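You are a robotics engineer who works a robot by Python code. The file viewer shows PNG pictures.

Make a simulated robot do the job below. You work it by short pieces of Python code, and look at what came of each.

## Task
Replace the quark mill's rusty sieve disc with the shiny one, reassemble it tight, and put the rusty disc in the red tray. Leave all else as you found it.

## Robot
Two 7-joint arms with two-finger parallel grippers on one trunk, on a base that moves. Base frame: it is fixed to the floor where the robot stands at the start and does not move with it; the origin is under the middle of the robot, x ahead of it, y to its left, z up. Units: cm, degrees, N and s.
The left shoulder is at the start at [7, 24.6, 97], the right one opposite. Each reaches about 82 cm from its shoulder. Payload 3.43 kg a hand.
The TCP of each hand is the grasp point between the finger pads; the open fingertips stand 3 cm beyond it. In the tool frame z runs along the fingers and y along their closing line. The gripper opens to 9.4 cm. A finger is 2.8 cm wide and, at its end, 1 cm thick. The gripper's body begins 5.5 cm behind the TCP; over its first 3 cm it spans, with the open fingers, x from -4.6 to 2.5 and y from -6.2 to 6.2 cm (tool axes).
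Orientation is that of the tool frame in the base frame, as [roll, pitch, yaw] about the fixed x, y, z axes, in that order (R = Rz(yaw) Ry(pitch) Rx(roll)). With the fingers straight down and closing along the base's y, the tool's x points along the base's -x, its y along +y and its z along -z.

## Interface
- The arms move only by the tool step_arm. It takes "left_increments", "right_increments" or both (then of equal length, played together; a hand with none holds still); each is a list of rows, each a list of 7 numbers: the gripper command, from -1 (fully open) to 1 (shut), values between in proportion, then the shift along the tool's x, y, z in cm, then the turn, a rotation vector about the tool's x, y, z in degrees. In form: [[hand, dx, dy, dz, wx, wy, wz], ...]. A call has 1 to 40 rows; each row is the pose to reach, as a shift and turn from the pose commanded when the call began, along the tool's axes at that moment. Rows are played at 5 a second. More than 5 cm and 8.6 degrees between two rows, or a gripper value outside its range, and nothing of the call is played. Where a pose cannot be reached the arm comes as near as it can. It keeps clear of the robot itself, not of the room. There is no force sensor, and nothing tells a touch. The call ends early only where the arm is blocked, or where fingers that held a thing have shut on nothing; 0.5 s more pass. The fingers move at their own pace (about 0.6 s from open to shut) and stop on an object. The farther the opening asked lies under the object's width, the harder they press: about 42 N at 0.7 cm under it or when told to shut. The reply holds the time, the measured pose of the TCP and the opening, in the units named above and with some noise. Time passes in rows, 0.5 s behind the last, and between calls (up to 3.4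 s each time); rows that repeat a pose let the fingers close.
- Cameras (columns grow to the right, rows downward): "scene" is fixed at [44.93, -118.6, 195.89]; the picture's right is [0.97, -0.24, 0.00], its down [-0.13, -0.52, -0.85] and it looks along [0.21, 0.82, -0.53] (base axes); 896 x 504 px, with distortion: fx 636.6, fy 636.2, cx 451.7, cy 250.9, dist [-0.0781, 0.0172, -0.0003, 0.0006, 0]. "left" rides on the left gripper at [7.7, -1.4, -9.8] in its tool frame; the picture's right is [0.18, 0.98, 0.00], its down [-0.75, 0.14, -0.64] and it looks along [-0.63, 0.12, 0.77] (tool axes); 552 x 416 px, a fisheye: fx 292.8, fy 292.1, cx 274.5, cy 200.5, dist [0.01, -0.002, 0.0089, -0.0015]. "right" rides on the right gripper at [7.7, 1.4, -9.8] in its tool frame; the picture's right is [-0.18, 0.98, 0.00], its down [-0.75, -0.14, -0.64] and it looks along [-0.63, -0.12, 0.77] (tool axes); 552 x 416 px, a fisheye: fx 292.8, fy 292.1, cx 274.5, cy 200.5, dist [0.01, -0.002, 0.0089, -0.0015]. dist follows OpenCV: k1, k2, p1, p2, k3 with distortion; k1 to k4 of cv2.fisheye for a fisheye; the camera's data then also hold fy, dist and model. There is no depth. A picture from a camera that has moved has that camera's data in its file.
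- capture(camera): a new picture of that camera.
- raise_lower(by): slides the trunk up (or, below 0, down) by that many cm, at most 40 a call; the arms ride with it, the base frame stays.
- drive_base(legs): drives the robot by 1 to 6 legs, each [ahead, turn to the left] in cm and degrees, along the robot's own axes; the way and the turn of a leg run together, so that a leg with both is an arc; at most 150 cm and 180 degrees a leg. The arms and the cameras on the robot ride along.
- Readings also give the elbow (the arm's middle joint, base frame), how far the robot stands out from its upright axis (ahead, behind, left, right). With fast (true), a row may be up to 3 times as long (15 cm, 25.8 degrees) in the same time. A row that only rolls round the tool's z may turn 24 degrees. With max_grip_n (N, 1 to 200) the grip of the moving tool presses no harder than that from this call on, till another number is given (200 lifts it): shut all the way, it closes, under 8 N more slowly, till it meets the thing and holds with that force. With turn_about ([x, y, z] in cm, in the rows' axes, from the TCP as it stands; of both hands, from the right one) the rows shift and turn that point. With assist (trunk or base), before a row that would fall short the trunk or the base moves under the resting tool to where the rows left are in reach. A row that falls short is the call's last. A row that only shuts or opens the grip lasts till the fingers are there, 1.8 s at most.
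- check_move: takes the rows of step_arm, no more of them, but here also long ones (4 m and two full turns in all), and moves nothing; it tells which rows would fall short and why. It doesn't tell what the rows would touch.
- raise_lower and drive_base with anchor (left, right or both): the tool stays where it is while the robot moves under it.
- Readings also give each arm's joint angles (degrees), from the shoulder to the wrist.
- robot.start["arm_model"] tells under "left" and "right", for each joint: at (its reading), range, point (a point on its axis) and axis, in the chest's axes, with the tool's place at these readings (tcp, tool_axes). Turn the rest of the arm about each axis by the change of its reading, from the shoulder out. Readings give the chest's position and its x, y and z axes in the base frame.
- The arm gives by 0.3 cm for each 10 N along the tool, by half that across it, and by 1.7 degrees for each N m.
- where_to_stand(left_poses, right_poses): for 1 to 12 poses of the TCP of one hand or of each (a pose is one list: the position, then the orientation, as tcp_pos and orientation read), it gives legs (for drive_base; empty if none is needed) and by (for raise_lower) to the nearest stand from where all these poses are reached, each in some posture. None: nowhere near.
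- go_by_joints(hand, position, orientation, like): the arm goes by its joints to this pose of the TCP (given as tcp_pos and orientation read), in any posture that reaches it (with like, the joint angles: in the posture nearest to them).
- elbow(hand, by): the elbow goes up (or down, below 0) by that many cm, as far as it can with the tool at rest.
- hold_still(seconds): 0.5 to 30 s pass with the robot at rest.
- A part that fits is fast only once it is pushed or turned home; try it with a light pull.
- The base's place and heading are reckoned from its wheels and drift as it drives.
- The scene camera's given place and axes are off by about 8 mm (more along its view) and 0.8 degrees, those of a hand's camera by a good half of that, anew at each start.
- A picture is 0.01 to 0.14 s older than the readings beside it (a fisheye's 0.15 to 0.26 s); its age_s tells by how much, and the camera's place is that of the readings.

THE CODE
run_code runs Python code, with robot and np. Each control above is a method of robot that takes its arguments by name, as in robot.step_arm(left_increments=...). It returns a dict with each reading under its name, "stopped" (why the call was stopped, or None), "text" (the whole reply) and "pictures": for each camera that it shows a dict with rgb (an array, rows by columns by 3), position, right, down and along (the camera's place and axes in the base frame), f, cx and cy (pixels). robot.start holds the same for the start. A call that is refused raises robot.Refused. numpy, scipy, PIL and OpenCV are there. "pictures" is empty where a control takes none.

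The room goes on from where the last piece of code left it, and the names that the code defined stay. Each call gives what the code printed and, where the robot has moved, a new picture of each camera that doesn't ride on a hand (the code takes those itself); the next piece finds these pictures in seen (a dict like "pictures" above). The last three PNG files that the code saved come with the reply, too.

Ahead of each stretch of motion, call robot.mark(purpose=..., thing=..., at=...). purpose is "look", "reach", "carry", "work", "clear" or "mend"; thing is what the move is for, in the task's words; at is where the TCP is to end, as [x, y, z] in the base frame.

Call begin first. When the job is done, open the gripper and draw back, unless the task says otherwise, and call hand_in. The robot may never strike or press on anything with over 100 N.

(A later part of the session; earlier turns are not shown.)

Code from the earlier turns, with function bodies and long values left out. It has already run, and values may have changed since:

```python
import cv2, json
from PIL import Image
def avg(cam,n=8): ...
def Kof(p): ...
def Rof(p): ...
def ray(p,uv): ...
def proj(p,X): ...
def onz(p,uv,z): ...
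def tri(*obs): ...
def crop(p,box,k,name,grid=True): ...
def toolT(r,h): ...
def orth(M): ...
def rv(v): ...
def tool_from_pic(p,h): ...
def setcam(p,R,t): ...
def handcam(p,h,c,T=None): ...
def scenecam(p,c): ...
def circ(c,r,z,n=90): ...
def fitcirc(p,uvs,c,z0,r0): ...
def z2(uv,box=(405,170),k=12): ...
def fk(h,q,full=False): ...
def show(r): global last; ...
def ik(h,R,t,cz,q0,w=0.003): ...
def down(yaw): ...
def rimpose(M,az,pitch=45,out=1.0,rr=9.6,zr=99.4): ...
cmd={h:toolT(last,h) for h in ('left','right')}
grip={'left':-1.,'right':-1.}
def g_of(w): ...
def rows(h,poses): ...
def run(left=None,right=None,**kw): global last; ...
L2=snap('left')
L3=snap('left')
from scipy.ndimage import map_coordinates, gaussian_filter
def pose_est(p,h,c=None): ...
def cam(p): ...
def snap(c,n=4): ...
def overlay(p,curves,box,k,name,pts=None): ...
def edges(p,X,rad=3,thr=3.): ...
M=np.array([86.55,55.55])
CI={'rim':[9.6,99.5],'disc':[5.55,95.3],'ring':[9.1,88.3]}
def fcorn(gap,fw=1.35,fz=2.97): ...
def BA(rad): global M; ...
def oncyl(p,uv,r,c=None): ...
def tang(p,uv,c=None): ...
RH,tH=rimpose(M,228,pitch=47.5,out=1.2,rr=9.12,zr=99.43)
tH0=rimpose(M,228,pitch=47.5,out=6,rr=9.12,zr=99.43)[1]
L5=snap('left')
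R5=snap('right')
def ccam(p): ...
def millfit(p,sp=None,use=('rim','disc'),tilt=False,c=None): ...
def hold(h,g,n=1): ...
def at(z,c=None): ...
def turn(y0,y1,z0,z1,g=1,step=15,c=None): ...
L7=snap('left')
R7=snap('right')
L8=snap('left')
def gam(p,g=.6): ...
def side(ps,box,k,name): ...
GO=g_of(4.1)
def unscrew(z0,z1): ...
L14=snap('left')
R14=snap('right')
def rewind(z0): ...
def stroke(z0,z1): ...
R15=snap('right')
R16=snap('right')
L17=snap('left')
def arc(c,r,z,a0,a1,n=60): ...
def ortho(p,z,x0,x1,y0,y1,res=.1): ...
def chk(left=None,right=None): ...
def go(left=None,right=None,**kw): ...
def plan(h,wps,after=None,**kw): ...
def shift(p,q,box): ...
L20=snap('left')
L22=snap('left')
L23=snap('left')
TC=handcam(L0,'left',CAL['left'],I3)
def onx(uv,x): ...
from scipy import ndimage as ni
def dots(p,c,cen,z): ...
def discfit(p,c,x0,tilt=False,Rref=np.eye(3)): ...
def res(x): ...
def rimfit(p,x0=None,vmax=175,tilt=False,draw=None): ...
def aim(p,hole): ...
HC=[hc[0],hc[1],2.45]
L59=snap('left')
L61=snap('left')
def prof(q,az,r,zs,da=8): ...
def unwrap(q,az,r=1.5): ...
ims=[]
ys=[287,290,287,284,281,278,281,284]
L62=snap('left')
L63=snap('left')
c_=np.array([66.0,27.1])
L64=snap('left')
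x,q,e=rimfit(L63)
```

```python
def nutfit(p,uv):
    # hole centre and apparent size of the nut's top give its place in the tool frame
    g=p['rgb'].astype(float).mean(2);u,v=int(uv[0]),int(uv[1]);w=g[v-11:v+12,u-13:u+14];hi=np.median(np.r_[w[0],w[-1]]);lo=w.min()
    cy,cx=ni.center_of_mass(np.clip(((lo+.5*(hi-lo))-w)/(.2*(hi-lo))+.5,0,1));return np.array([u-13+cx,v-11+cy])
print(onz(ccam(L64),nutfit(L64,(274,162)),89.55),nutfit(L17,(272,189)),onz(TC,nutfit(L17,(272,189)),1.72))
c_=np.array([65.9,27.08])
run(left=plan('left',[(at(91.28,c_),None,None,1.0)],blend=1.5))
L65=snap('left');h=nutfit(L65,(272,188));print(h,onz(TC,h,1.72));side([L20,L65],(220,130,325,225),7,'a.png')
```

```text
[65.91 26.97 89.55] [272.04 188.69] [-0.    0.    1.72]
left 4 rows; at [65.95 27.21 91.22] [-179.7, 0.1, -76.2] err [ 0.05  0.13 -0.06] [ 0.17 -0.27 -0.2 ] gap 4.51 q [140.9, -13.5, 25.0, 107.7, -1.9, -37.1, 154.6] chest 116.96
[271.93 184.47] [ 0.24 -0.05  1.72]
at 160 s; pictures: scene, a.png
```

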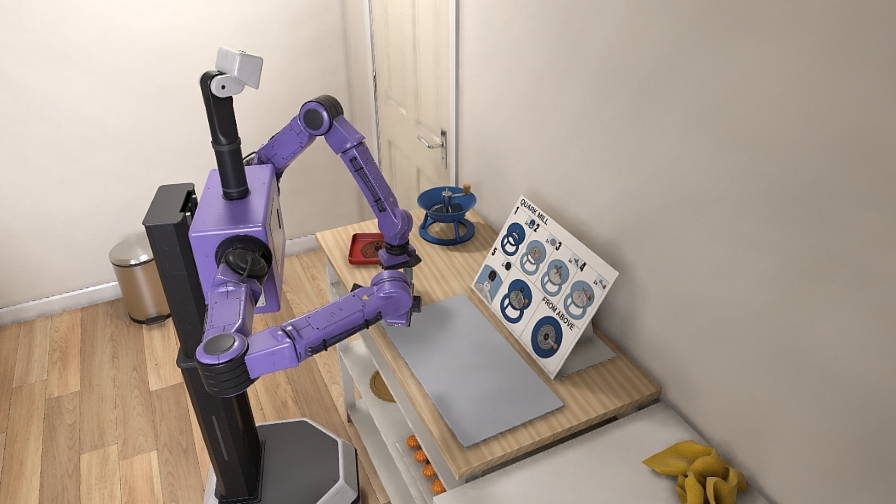

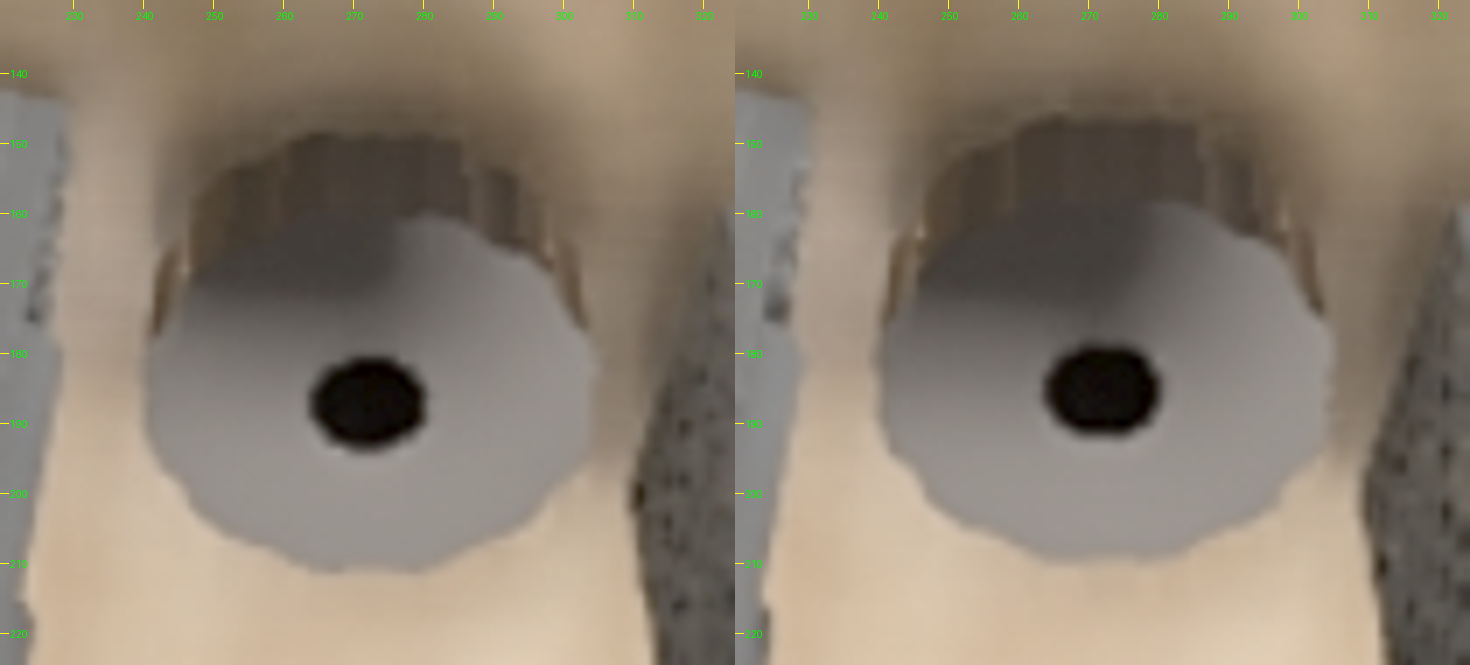

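```python
c_=np.array([65.96,26.93])
run(left=[(down(284),at(91.25,c_),g_of(3.9)),(down(284),at(91.25,c_),g_of(3.9)),(down(284),at(91.25,c_),1)])
L66=snap('left');h=nutfit(L66,(272,188));print(h,onz(TC,h,1.76))
A=np.array([86.74,55.54])
robot.mark(purpose='carry',thing='quark mill nut',at=[86.7,55.5,105.5])
pl=plan('left',[(at(96,c_),None,None,2.2),([76,42,108],down(312)),(at(108.4),down(344)),(at(107.3),None,None,1)])
pr=hold('right',grip['right'],5)+plan('right',[(tH0+(tH0-tH)*.3,RH,g_of(2.8),3.8)])
print([round(float(np.linalg.norm((a[1]-b[1])[:2]))) for a,b in zip(pl,pr)],len(pl),len(pr))
go(pl,pr)
L67=snap('left');R67=snap('right')
side([L17,L67],(220,110,325,225),7,'a.png');overlay(ccam(R67),[circ(M,*CI['rim']),circ(M,.3,103.28,10)],(130,0,552,330),3,'b.png')
print(rimfit(L67)[0],millfit(R67))
```

```text
left 3 rows; at [65.82 27.09 91.12] [-179.7, 0.1, -76.2] err [-0.14  0.16 -0.13] [ 0.17 -0.27 -0.2 ] gap 3.08 q [140.8, -13.8, 25.2, 107.4, -1.7, -37.3, 154.9] chest 116.96
[270.81 186.45] [ 0.09 -0.07  1.76]
[32, 32, 32, 34, 36, 38, 38, 37, 36, 35, 35, 34, 34, 33, 32, 28, 25] 17 21
left 21 rows; at [ 86.58  55.66 107.37] [-179.9, -0.3, -16.1] err [-0.16  0.12  0.07] [ 0.01 -0.32 -0.1 ] gap 3.08 q [130.0, -3.7, -25.1, 62.0, 47.6, -86.3, 172.0] chest 117.03
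right 21 rows; at [ 76.98  44.96 104.63] [137.7, -0.1, 138.1] err [-0.17 -0.08 -0.29] [-0.08  0.21  0.1 ] gap 2.91 q [80.7, -7.0, 103.3, 72.5, 37.4, 73.6, -82.4] chest 117.03
[ 0.14 -0.05  0.01] (array([ 0.12,  0.13, -0.02,  0.  ,  0.  ]), 0.083)
at 166 s; pictures: scene, a.png, b.png
```

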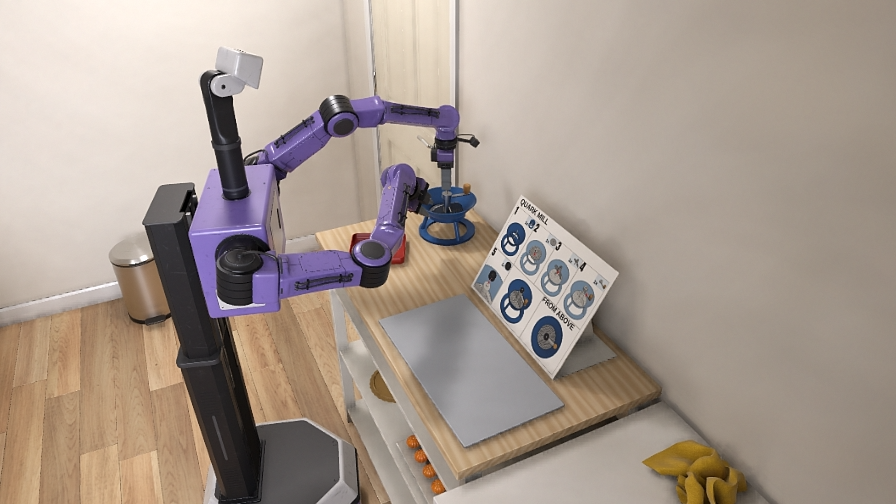

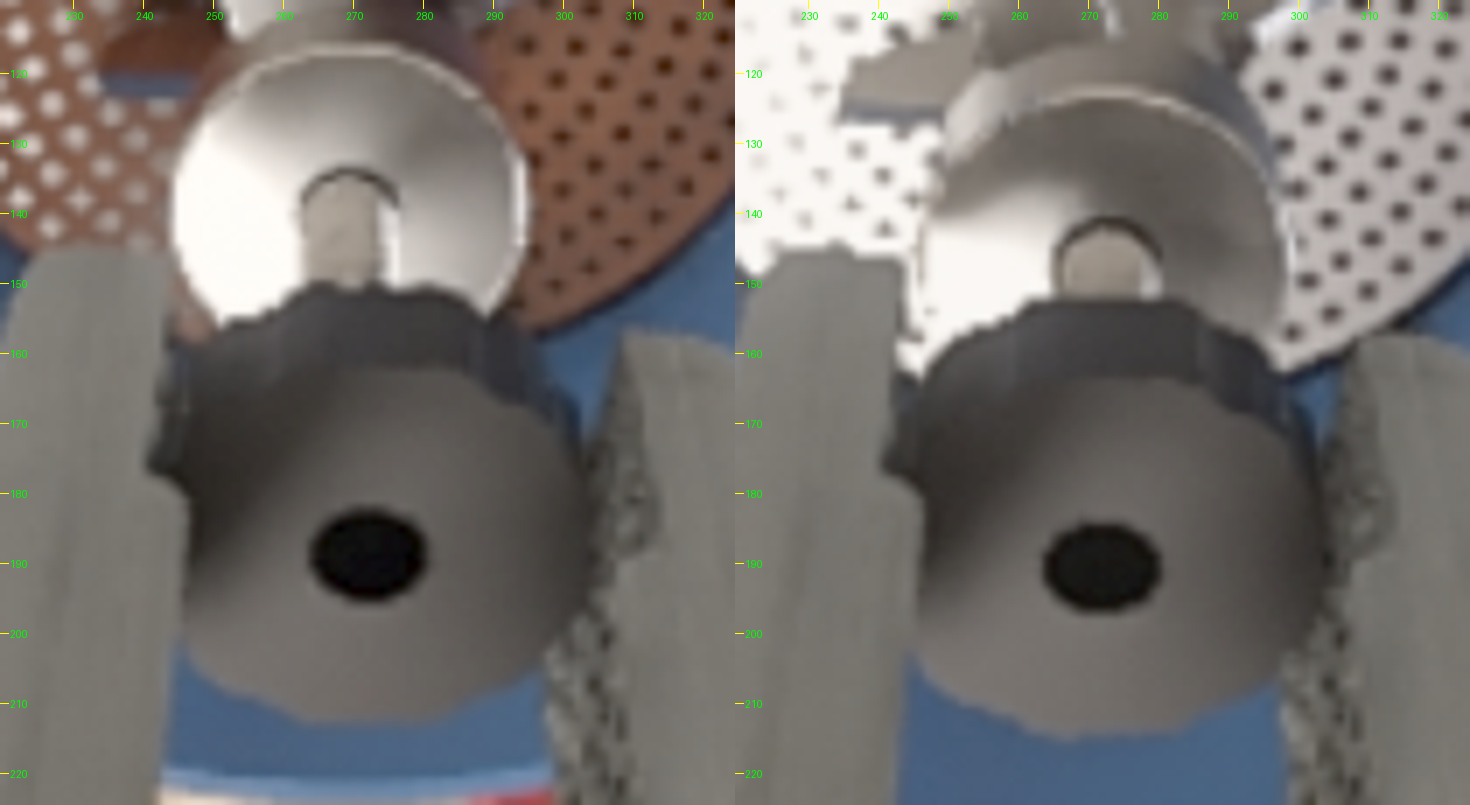

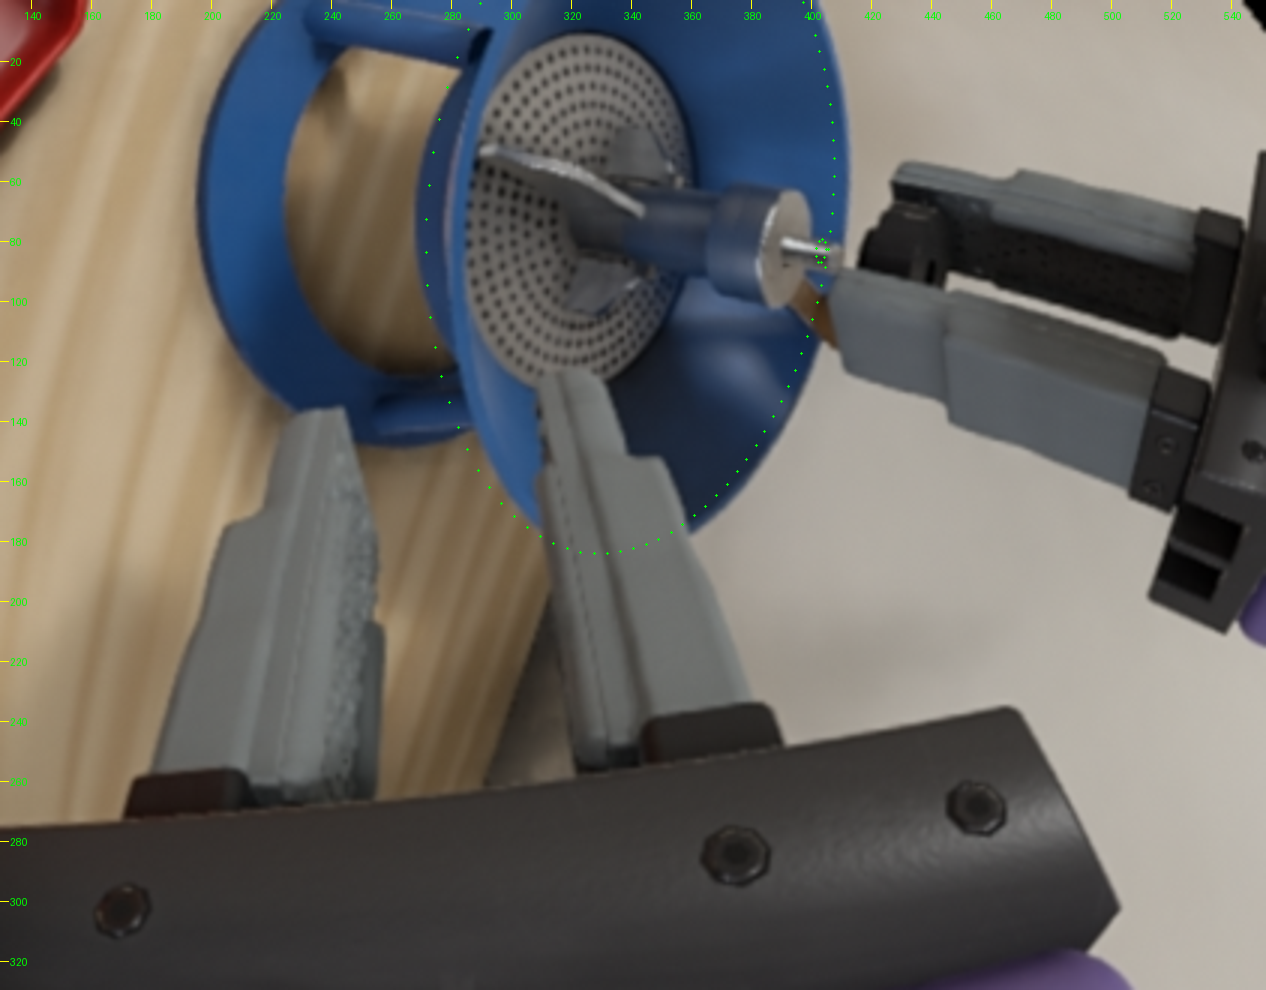

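```python
robot.mark(purpose='reach',thing='quark mill rim',at=list(map(float,tH)))
run(right=plan('right',[(tH+[0,0,.1],None,None,2.0)]))
L68=snap('left');R68=snap('right')
print(shift(R5,R68,(160,40,215,110)),shift(R5,R68,(415,10,445,50)),shift(R5,R68,(262,5,300,40)))
side([R5,R68],(150,0,520,260),2,'a.png');crop(gam(R68),(380,60,520,180),8,'b.png')
h=nutfit(L68,(272,190));print(h,onz(TC,h,1.68));HN=[-.08,0,3.25];g=aim(L68,HN)
```

```text
right 6 rows; at [ 79.92  48.11 100.42] [137.7, -0.1, 138.1] err [-0.05 -0.06  0.01] [-0.08  0.21  0.1 ] gap 2.91 q [77.7, -16.8, 102.6, 54.4, 39.5, 65.3, -87.2] chest 117.03
[2.22 1.18] [1.3  1.44] [3.33 1.22]
[271.9  190.61] [-0.08  0.01  1.68]
mill [ 0.15 -0.04 -0.  ] 0.002 tip-hole [ 0.11 -0.08 -0.77]
at 168 s; pictures: scene, a.png, b.png
```

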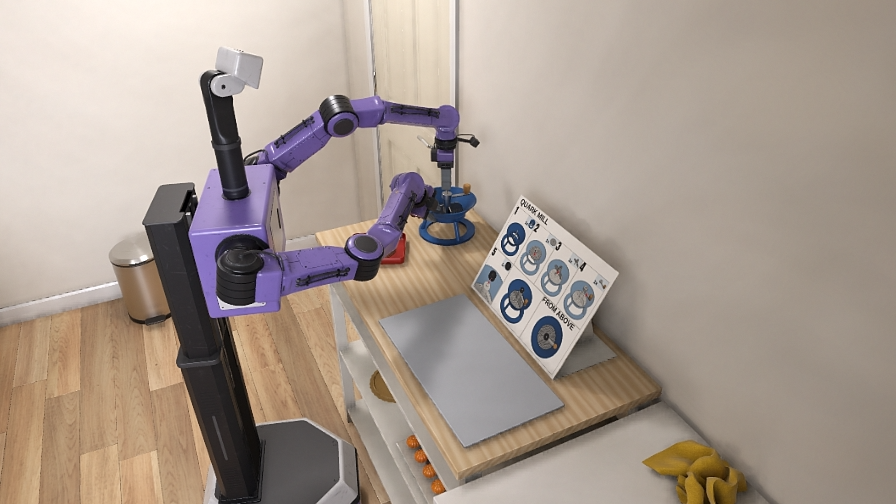

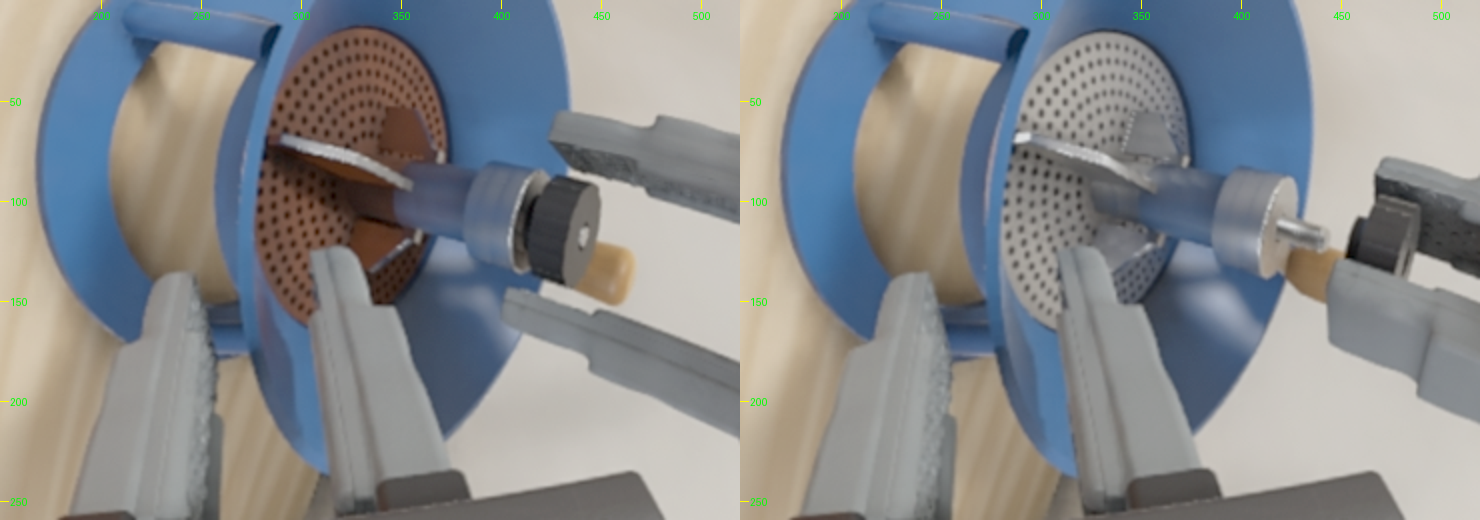

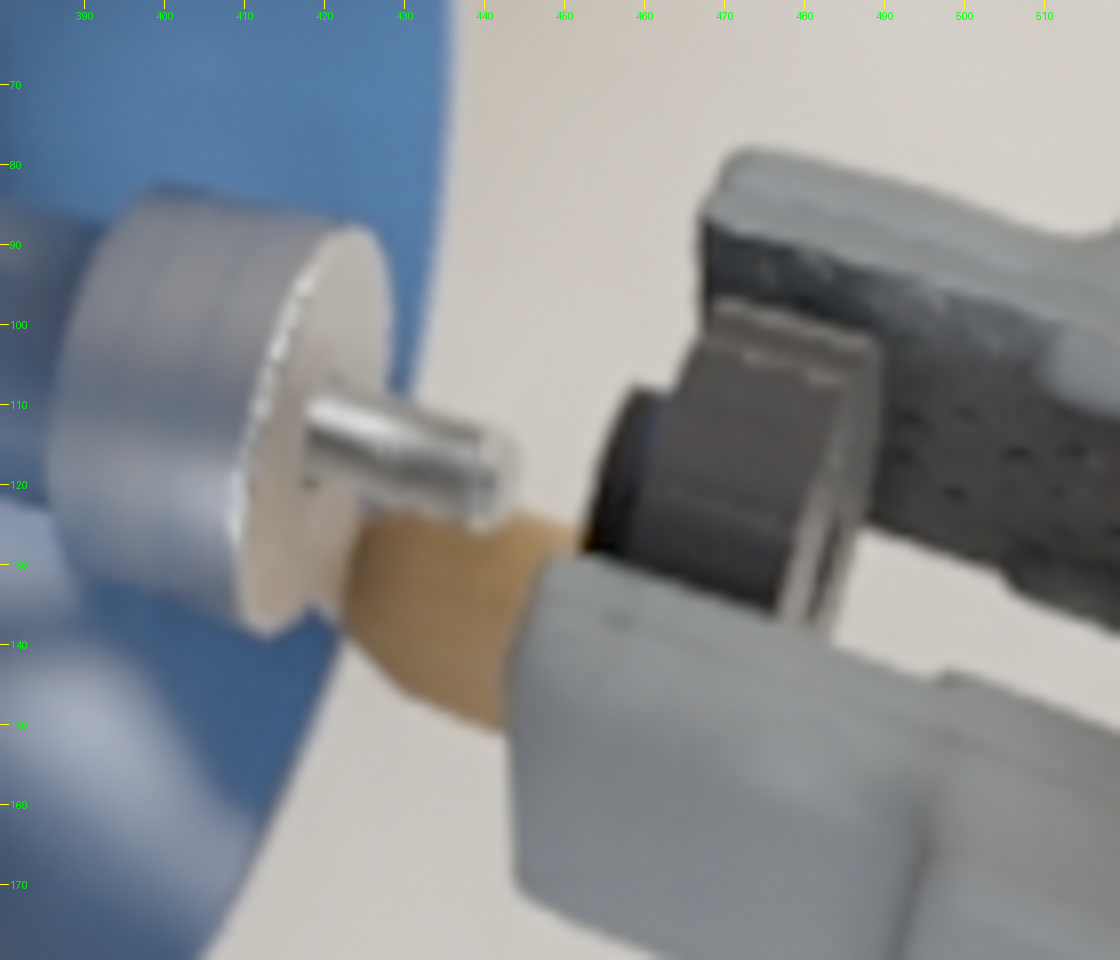

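```python
run(right=hold('right',1),max_grip_n=22)
L69=snap('left',2);g=aim(L69,HN)
robot.mark(purpose='carry',thing='quark mill nut',at=[86.8,55.5,105.5])
c_=g[:2]+[0,.02]
run(left=[(down(344),at(z,c_),1) for z in (107.0,106.7)],max_grip_n=200)
L70=snap('left',2);g=aim(L70,HN);R70=snap('right');crop(gam(R70),(380,60,520,180),8,'b.png')
```

```text
right 1 rows; at [ 79.95  48.12 100.32] [138.2, -0.3, 137.9] err [-0.02 -0.05 -0.09] [-0.32  0.69 -0.1 ] gap 0.43 q [78.0, -17.0, 102.6, 54.0, 39.9, 65.7, -87.4] chest 117.01
mill [ 0.1  -0.04  0.04] 0.012 tip-hole [ 0.06 -0.08 -0.73]
left 2 rows; at [ 86.53  55.58 106.53] [-179.9, -0.3, -16.1] err [-0.27  0.1  -0.17] [ 0.01 -0.32 -0.1 ] gap 3.08 q [129.6, -3.9, -25.1, 62.4, 47.5, -85.3, 171.5] chest 117.01
mill [0.21 0.02 0.09] 0.012 tip-hole [ 0.11  0.04 -0.08]
at 171 s; pictures: scene, b.png
```

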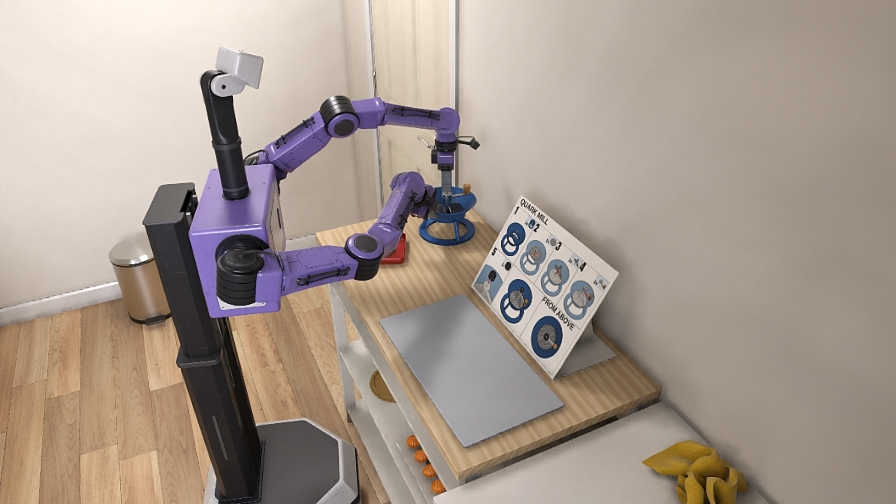

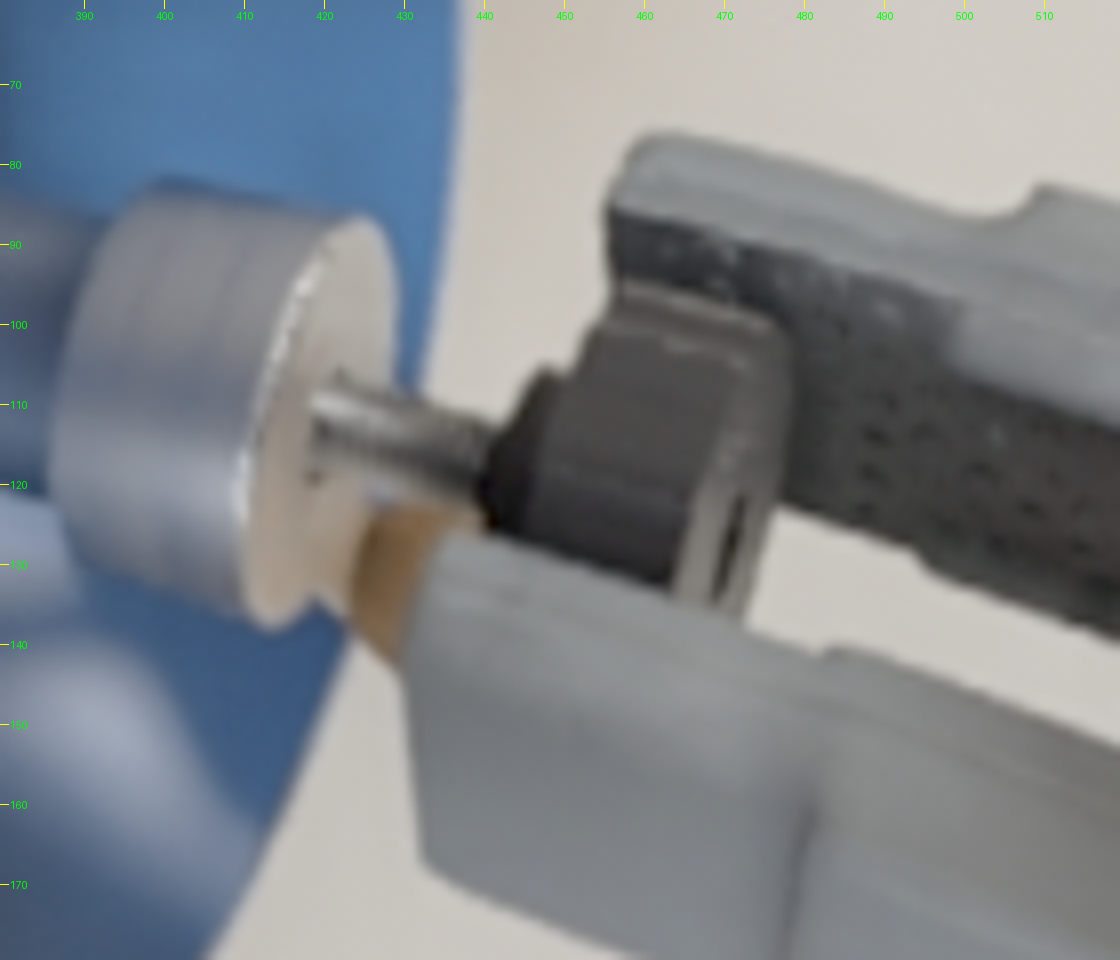

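```python
c_=c_+[.08,.03];print(c_)
run(left=[(down(344),at(z,c_),1) for z in (106.65,106.4,106.15,105.9)])
L71=snap('left',2);g=aim(L71,HN);R71=snap('right');side([R16,R71],(380,60,490,170),7,'b.png');print(nutfit(L71,(272,190)))
```

```text
[86.88 55.51]
left 4 rows; at [ 86.81  55.58 105.83] [-179.9, -0.2, -16.1] err [-0.07  0.07 -0.07] [ 0.04 -0.22 -0.1 ] gap 3.08 q [128.7, -3.9, -25.0, 62.4, 47.3, -84.3, 171.1] chest 117.01
mill [ 0.14 -0.02 -0.07] 0.012 tip-hole [-0.04 -0.03  0.56]
[271.92 190.62]
at 172 s; pictures: scene, b.png
```

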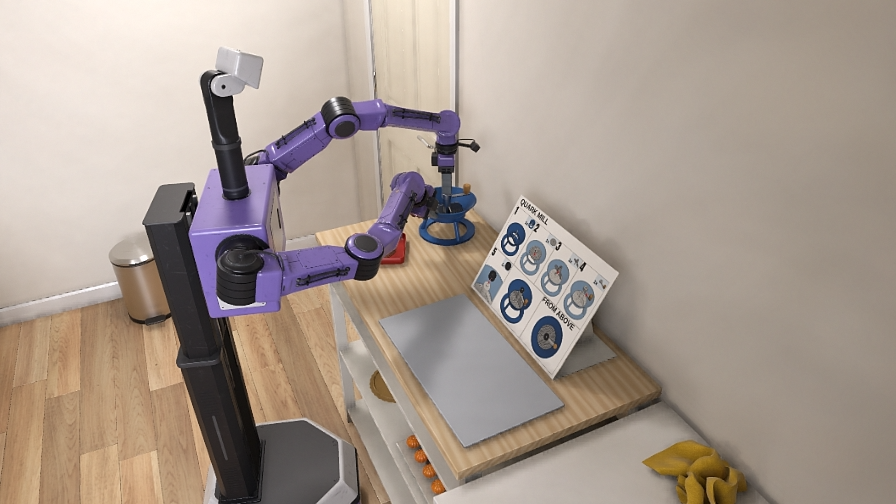

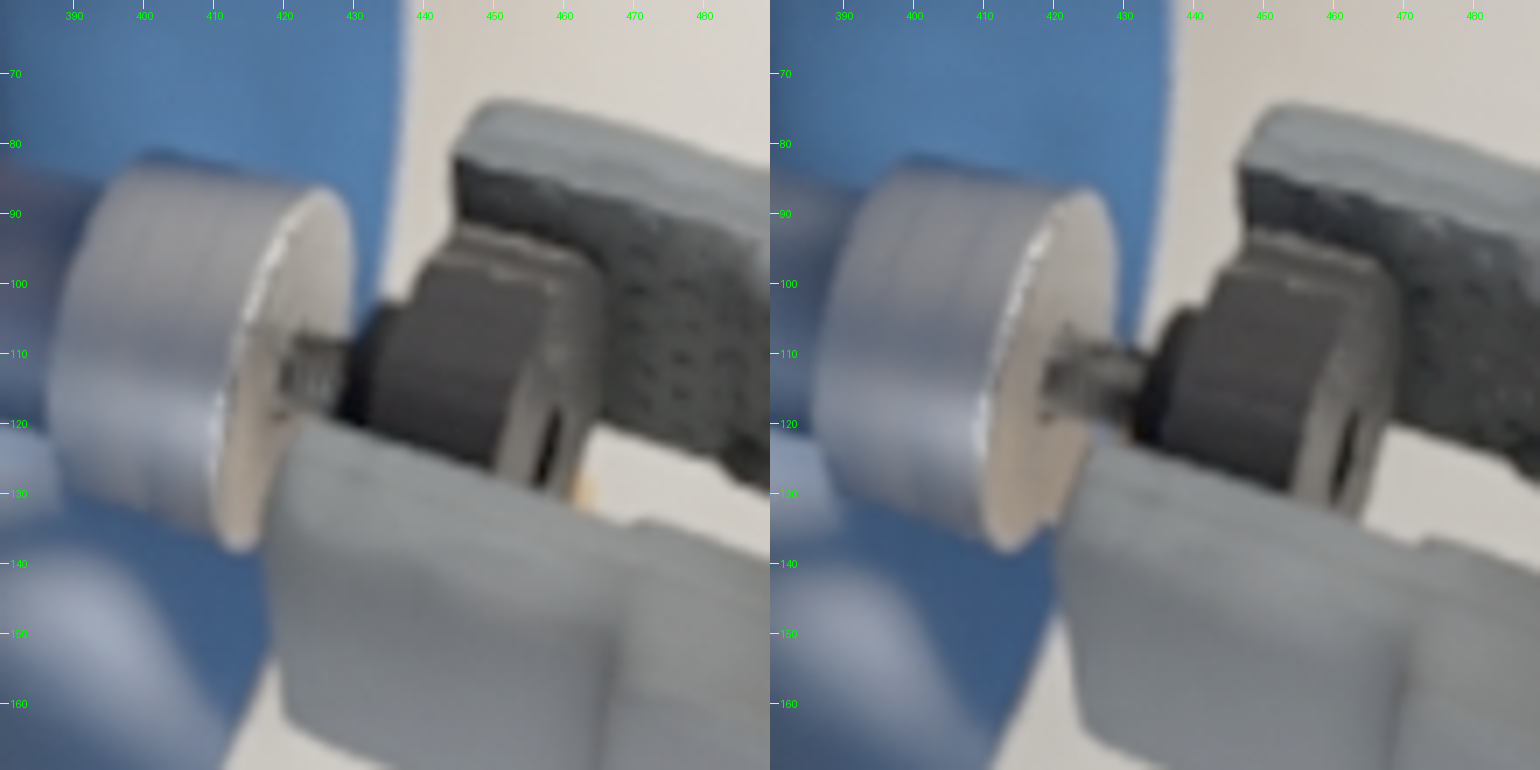

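```python
A=np.array([86.78,55.52])
def ecc(pl,e): return [(R,t-R@np.array([e,0,0]),g) for R,t,g in pl]
robot.mark(purpose='work',thing='quark mill nut',at=[86.8,55.5,105.1])
run(left=ecc([(down(344),at(z),1) for z in (105.65,105.4,105.22)],-.08))
L72=snap('left',2);g=aim(L72,HN);R72=snap('right');side([R14,R72],(380,60,490,170),7,'b.png');side([L14,L72],(220,130,325,225),7,'a.png')
```

```text
left 3 rows; at [ 86.66  55.58 105.46] [-179.9, -0.2, -16.1] err [-0.2   0.08  0.24] [ 0.04 -0.22 -0.1 ] gap 3.08 q [128.4, -3.9, -25.0, 62.7, 47.2, -83.7, 170.7] chest 117.01
mill [ 0.18 -0.04 -0.17] 0.002 tip-hole [ 0.03 -0.03  1.14]
at 173 s; pictures: scene, b.png, a.png
```

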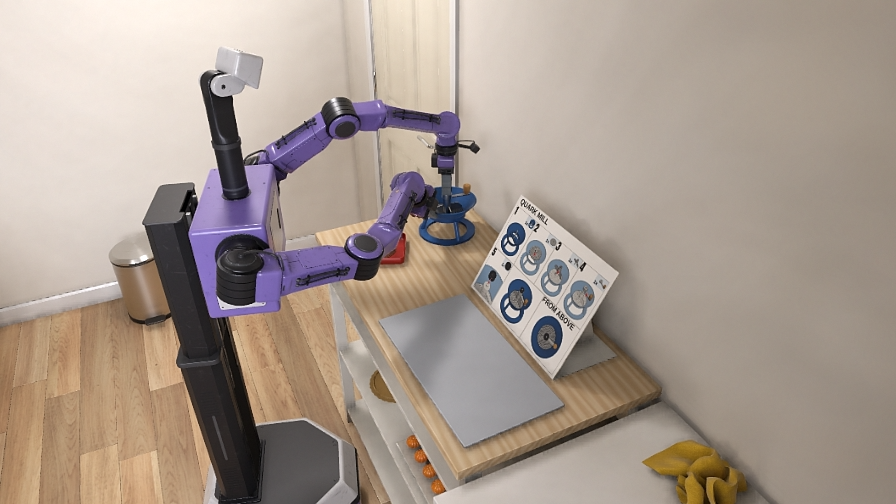

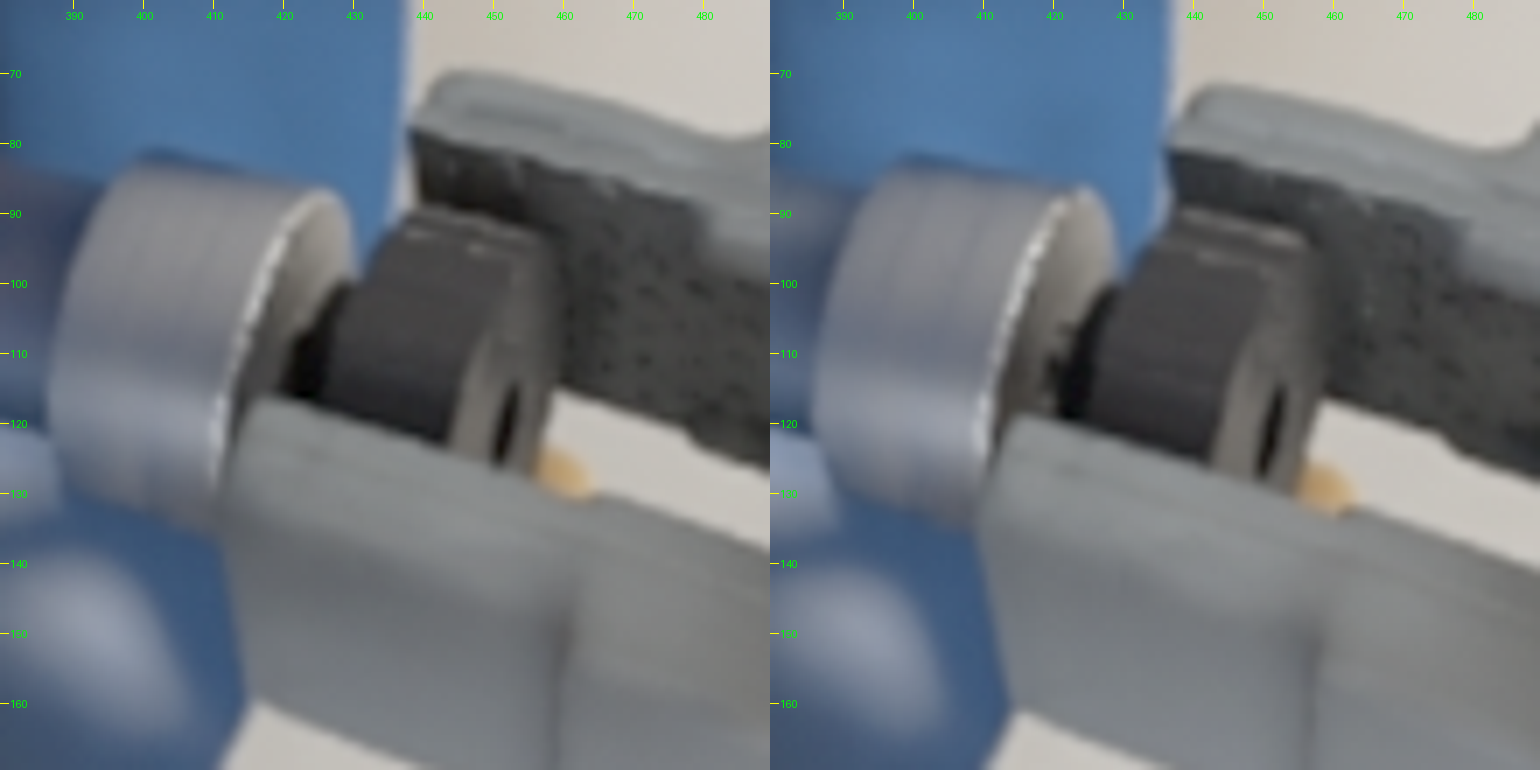

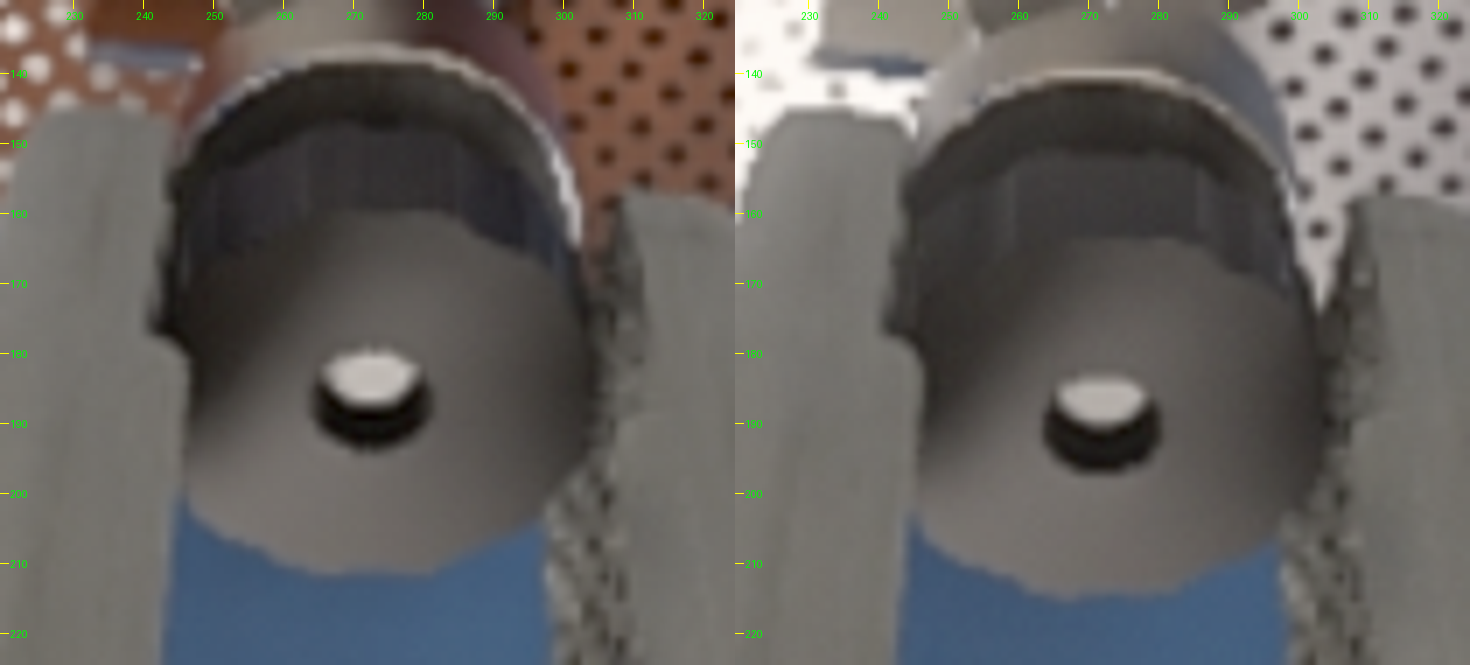

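```python
pl=turn(344,14,105.22,105.14,1,step=16)
pl+=[(down(14),at(105.4),1),(down(14),at(105.62),1)]
go(ecc(pl,-.08))
L73=snap('left',2);g=aim(L73,HN);R73=snap('right');side([R15,R73],(380,60,490,170),7,'b.png');side([L72,L73],(220,130,325,225),7,'a.png')
```

```text
left 24 rows; at [ 86.67  55.56 105.22] [180.0, 0.0, 14.2] err [-0.19  0.02 -0.4 ] [-0.   0.   0.2] gap 3.08 q [124.1, 33.5, 37.7, 62.6, -21.8, -94.1, -121.9] chest 116.94
mill [ 0.2  -0.01  0.35] 0.011 tip-hole [ 0.04 -0.01  1.26]
at 178 s; pictures: scene, b.png, a.png
```

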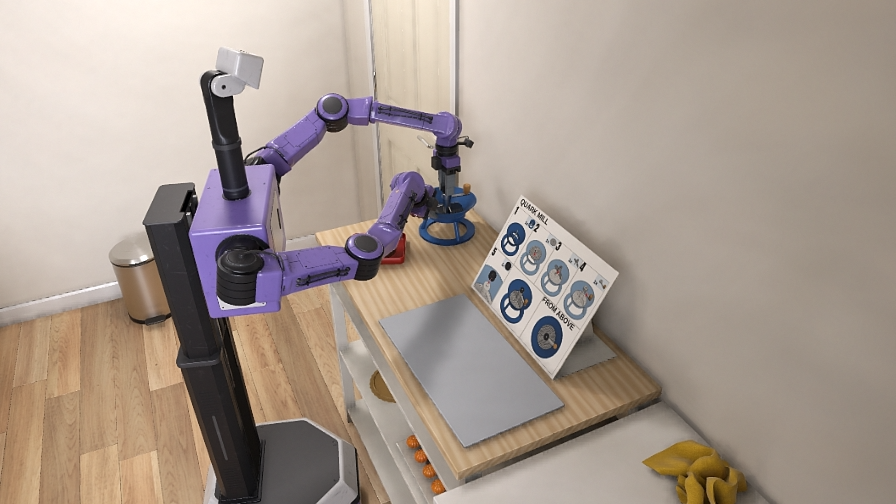

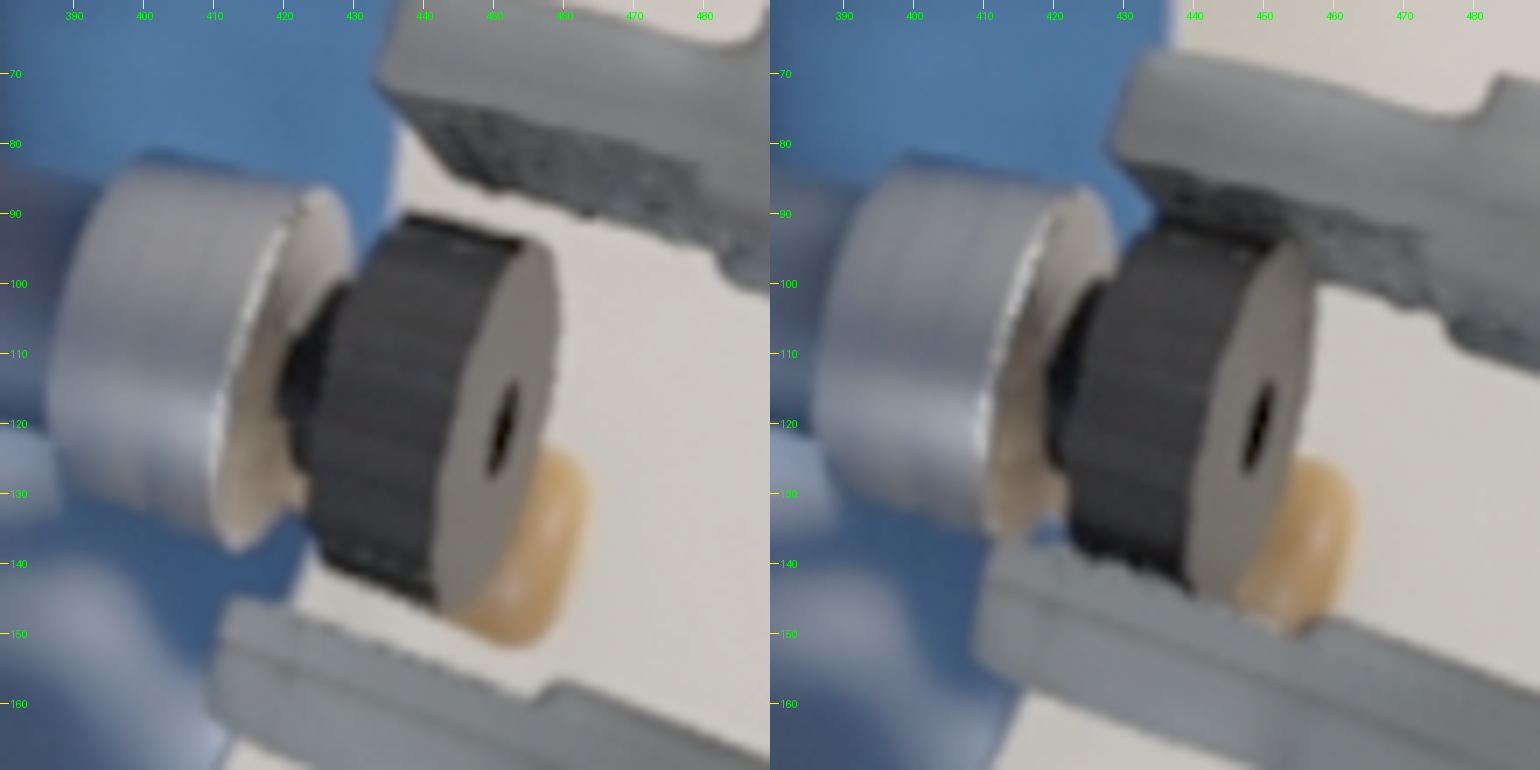

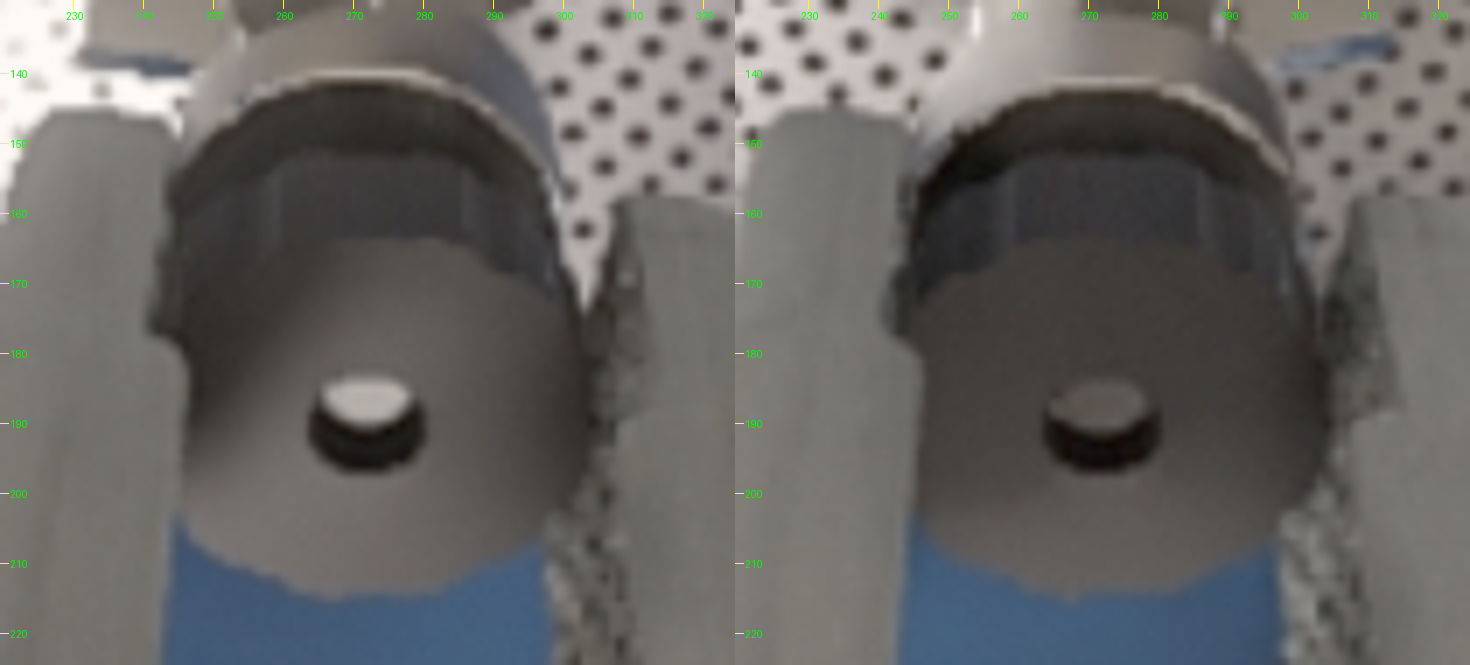

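```python
A=np.array([86.79,55.52])
def screw(z0,yend=14,pre=[],step=20):
    pl=pre+[(down(14),at(z0),GO)]+turn(14,344,z0,z0,GO,step=22)
    pl+=[pl[-1],(pl[-1][0],pl[-1][1],1)]
    run(left=pl+turn(344,yend,z0,z0-.125*(344-yend)/360,1,step=step))
screw(105.33,pre=ecc([(down(14),at(105.33),1)],-.08))
L74=snap('left',2);R74=snap('right');print(rimfit(L74)[0])
screw(105.21)
L75=snap('left',2);R75=snap('right');print(rimfit(L75)[0])
side([R7,R74,R75],(380,60,480,170),6,'b.png');side([L7,L74,L75],(225,130,320,225),6,'a.png')
```

```text
left 38 rows; at [ 86.65  55.61 105.06] [180.0, -0.4, 13.7] err [-0.14  0.09 -0.16] [ 0.1  -0.39 -0.3 ] gap 3.08 q [124.4, 33.6, 37.2, 63.2, -22.3, -92.9, -122.8] chest 116.96
[-0.   -0.07  0.06]
left 37 rows; at [ 86.79  55.53 105.07] [179.9, -0.1, 13.7] err [ 0.    0.01 -0.03] [-0.07 -0.12 -0.3 ] gap 3.08 q [125.0, 32.7, 35.3, 63.1, -20.8, -92.2, -123.6] chest 116.9
[ 0.08 -0.05  0.09]
at 195 s; pictures: scene, b.png, a.png
```

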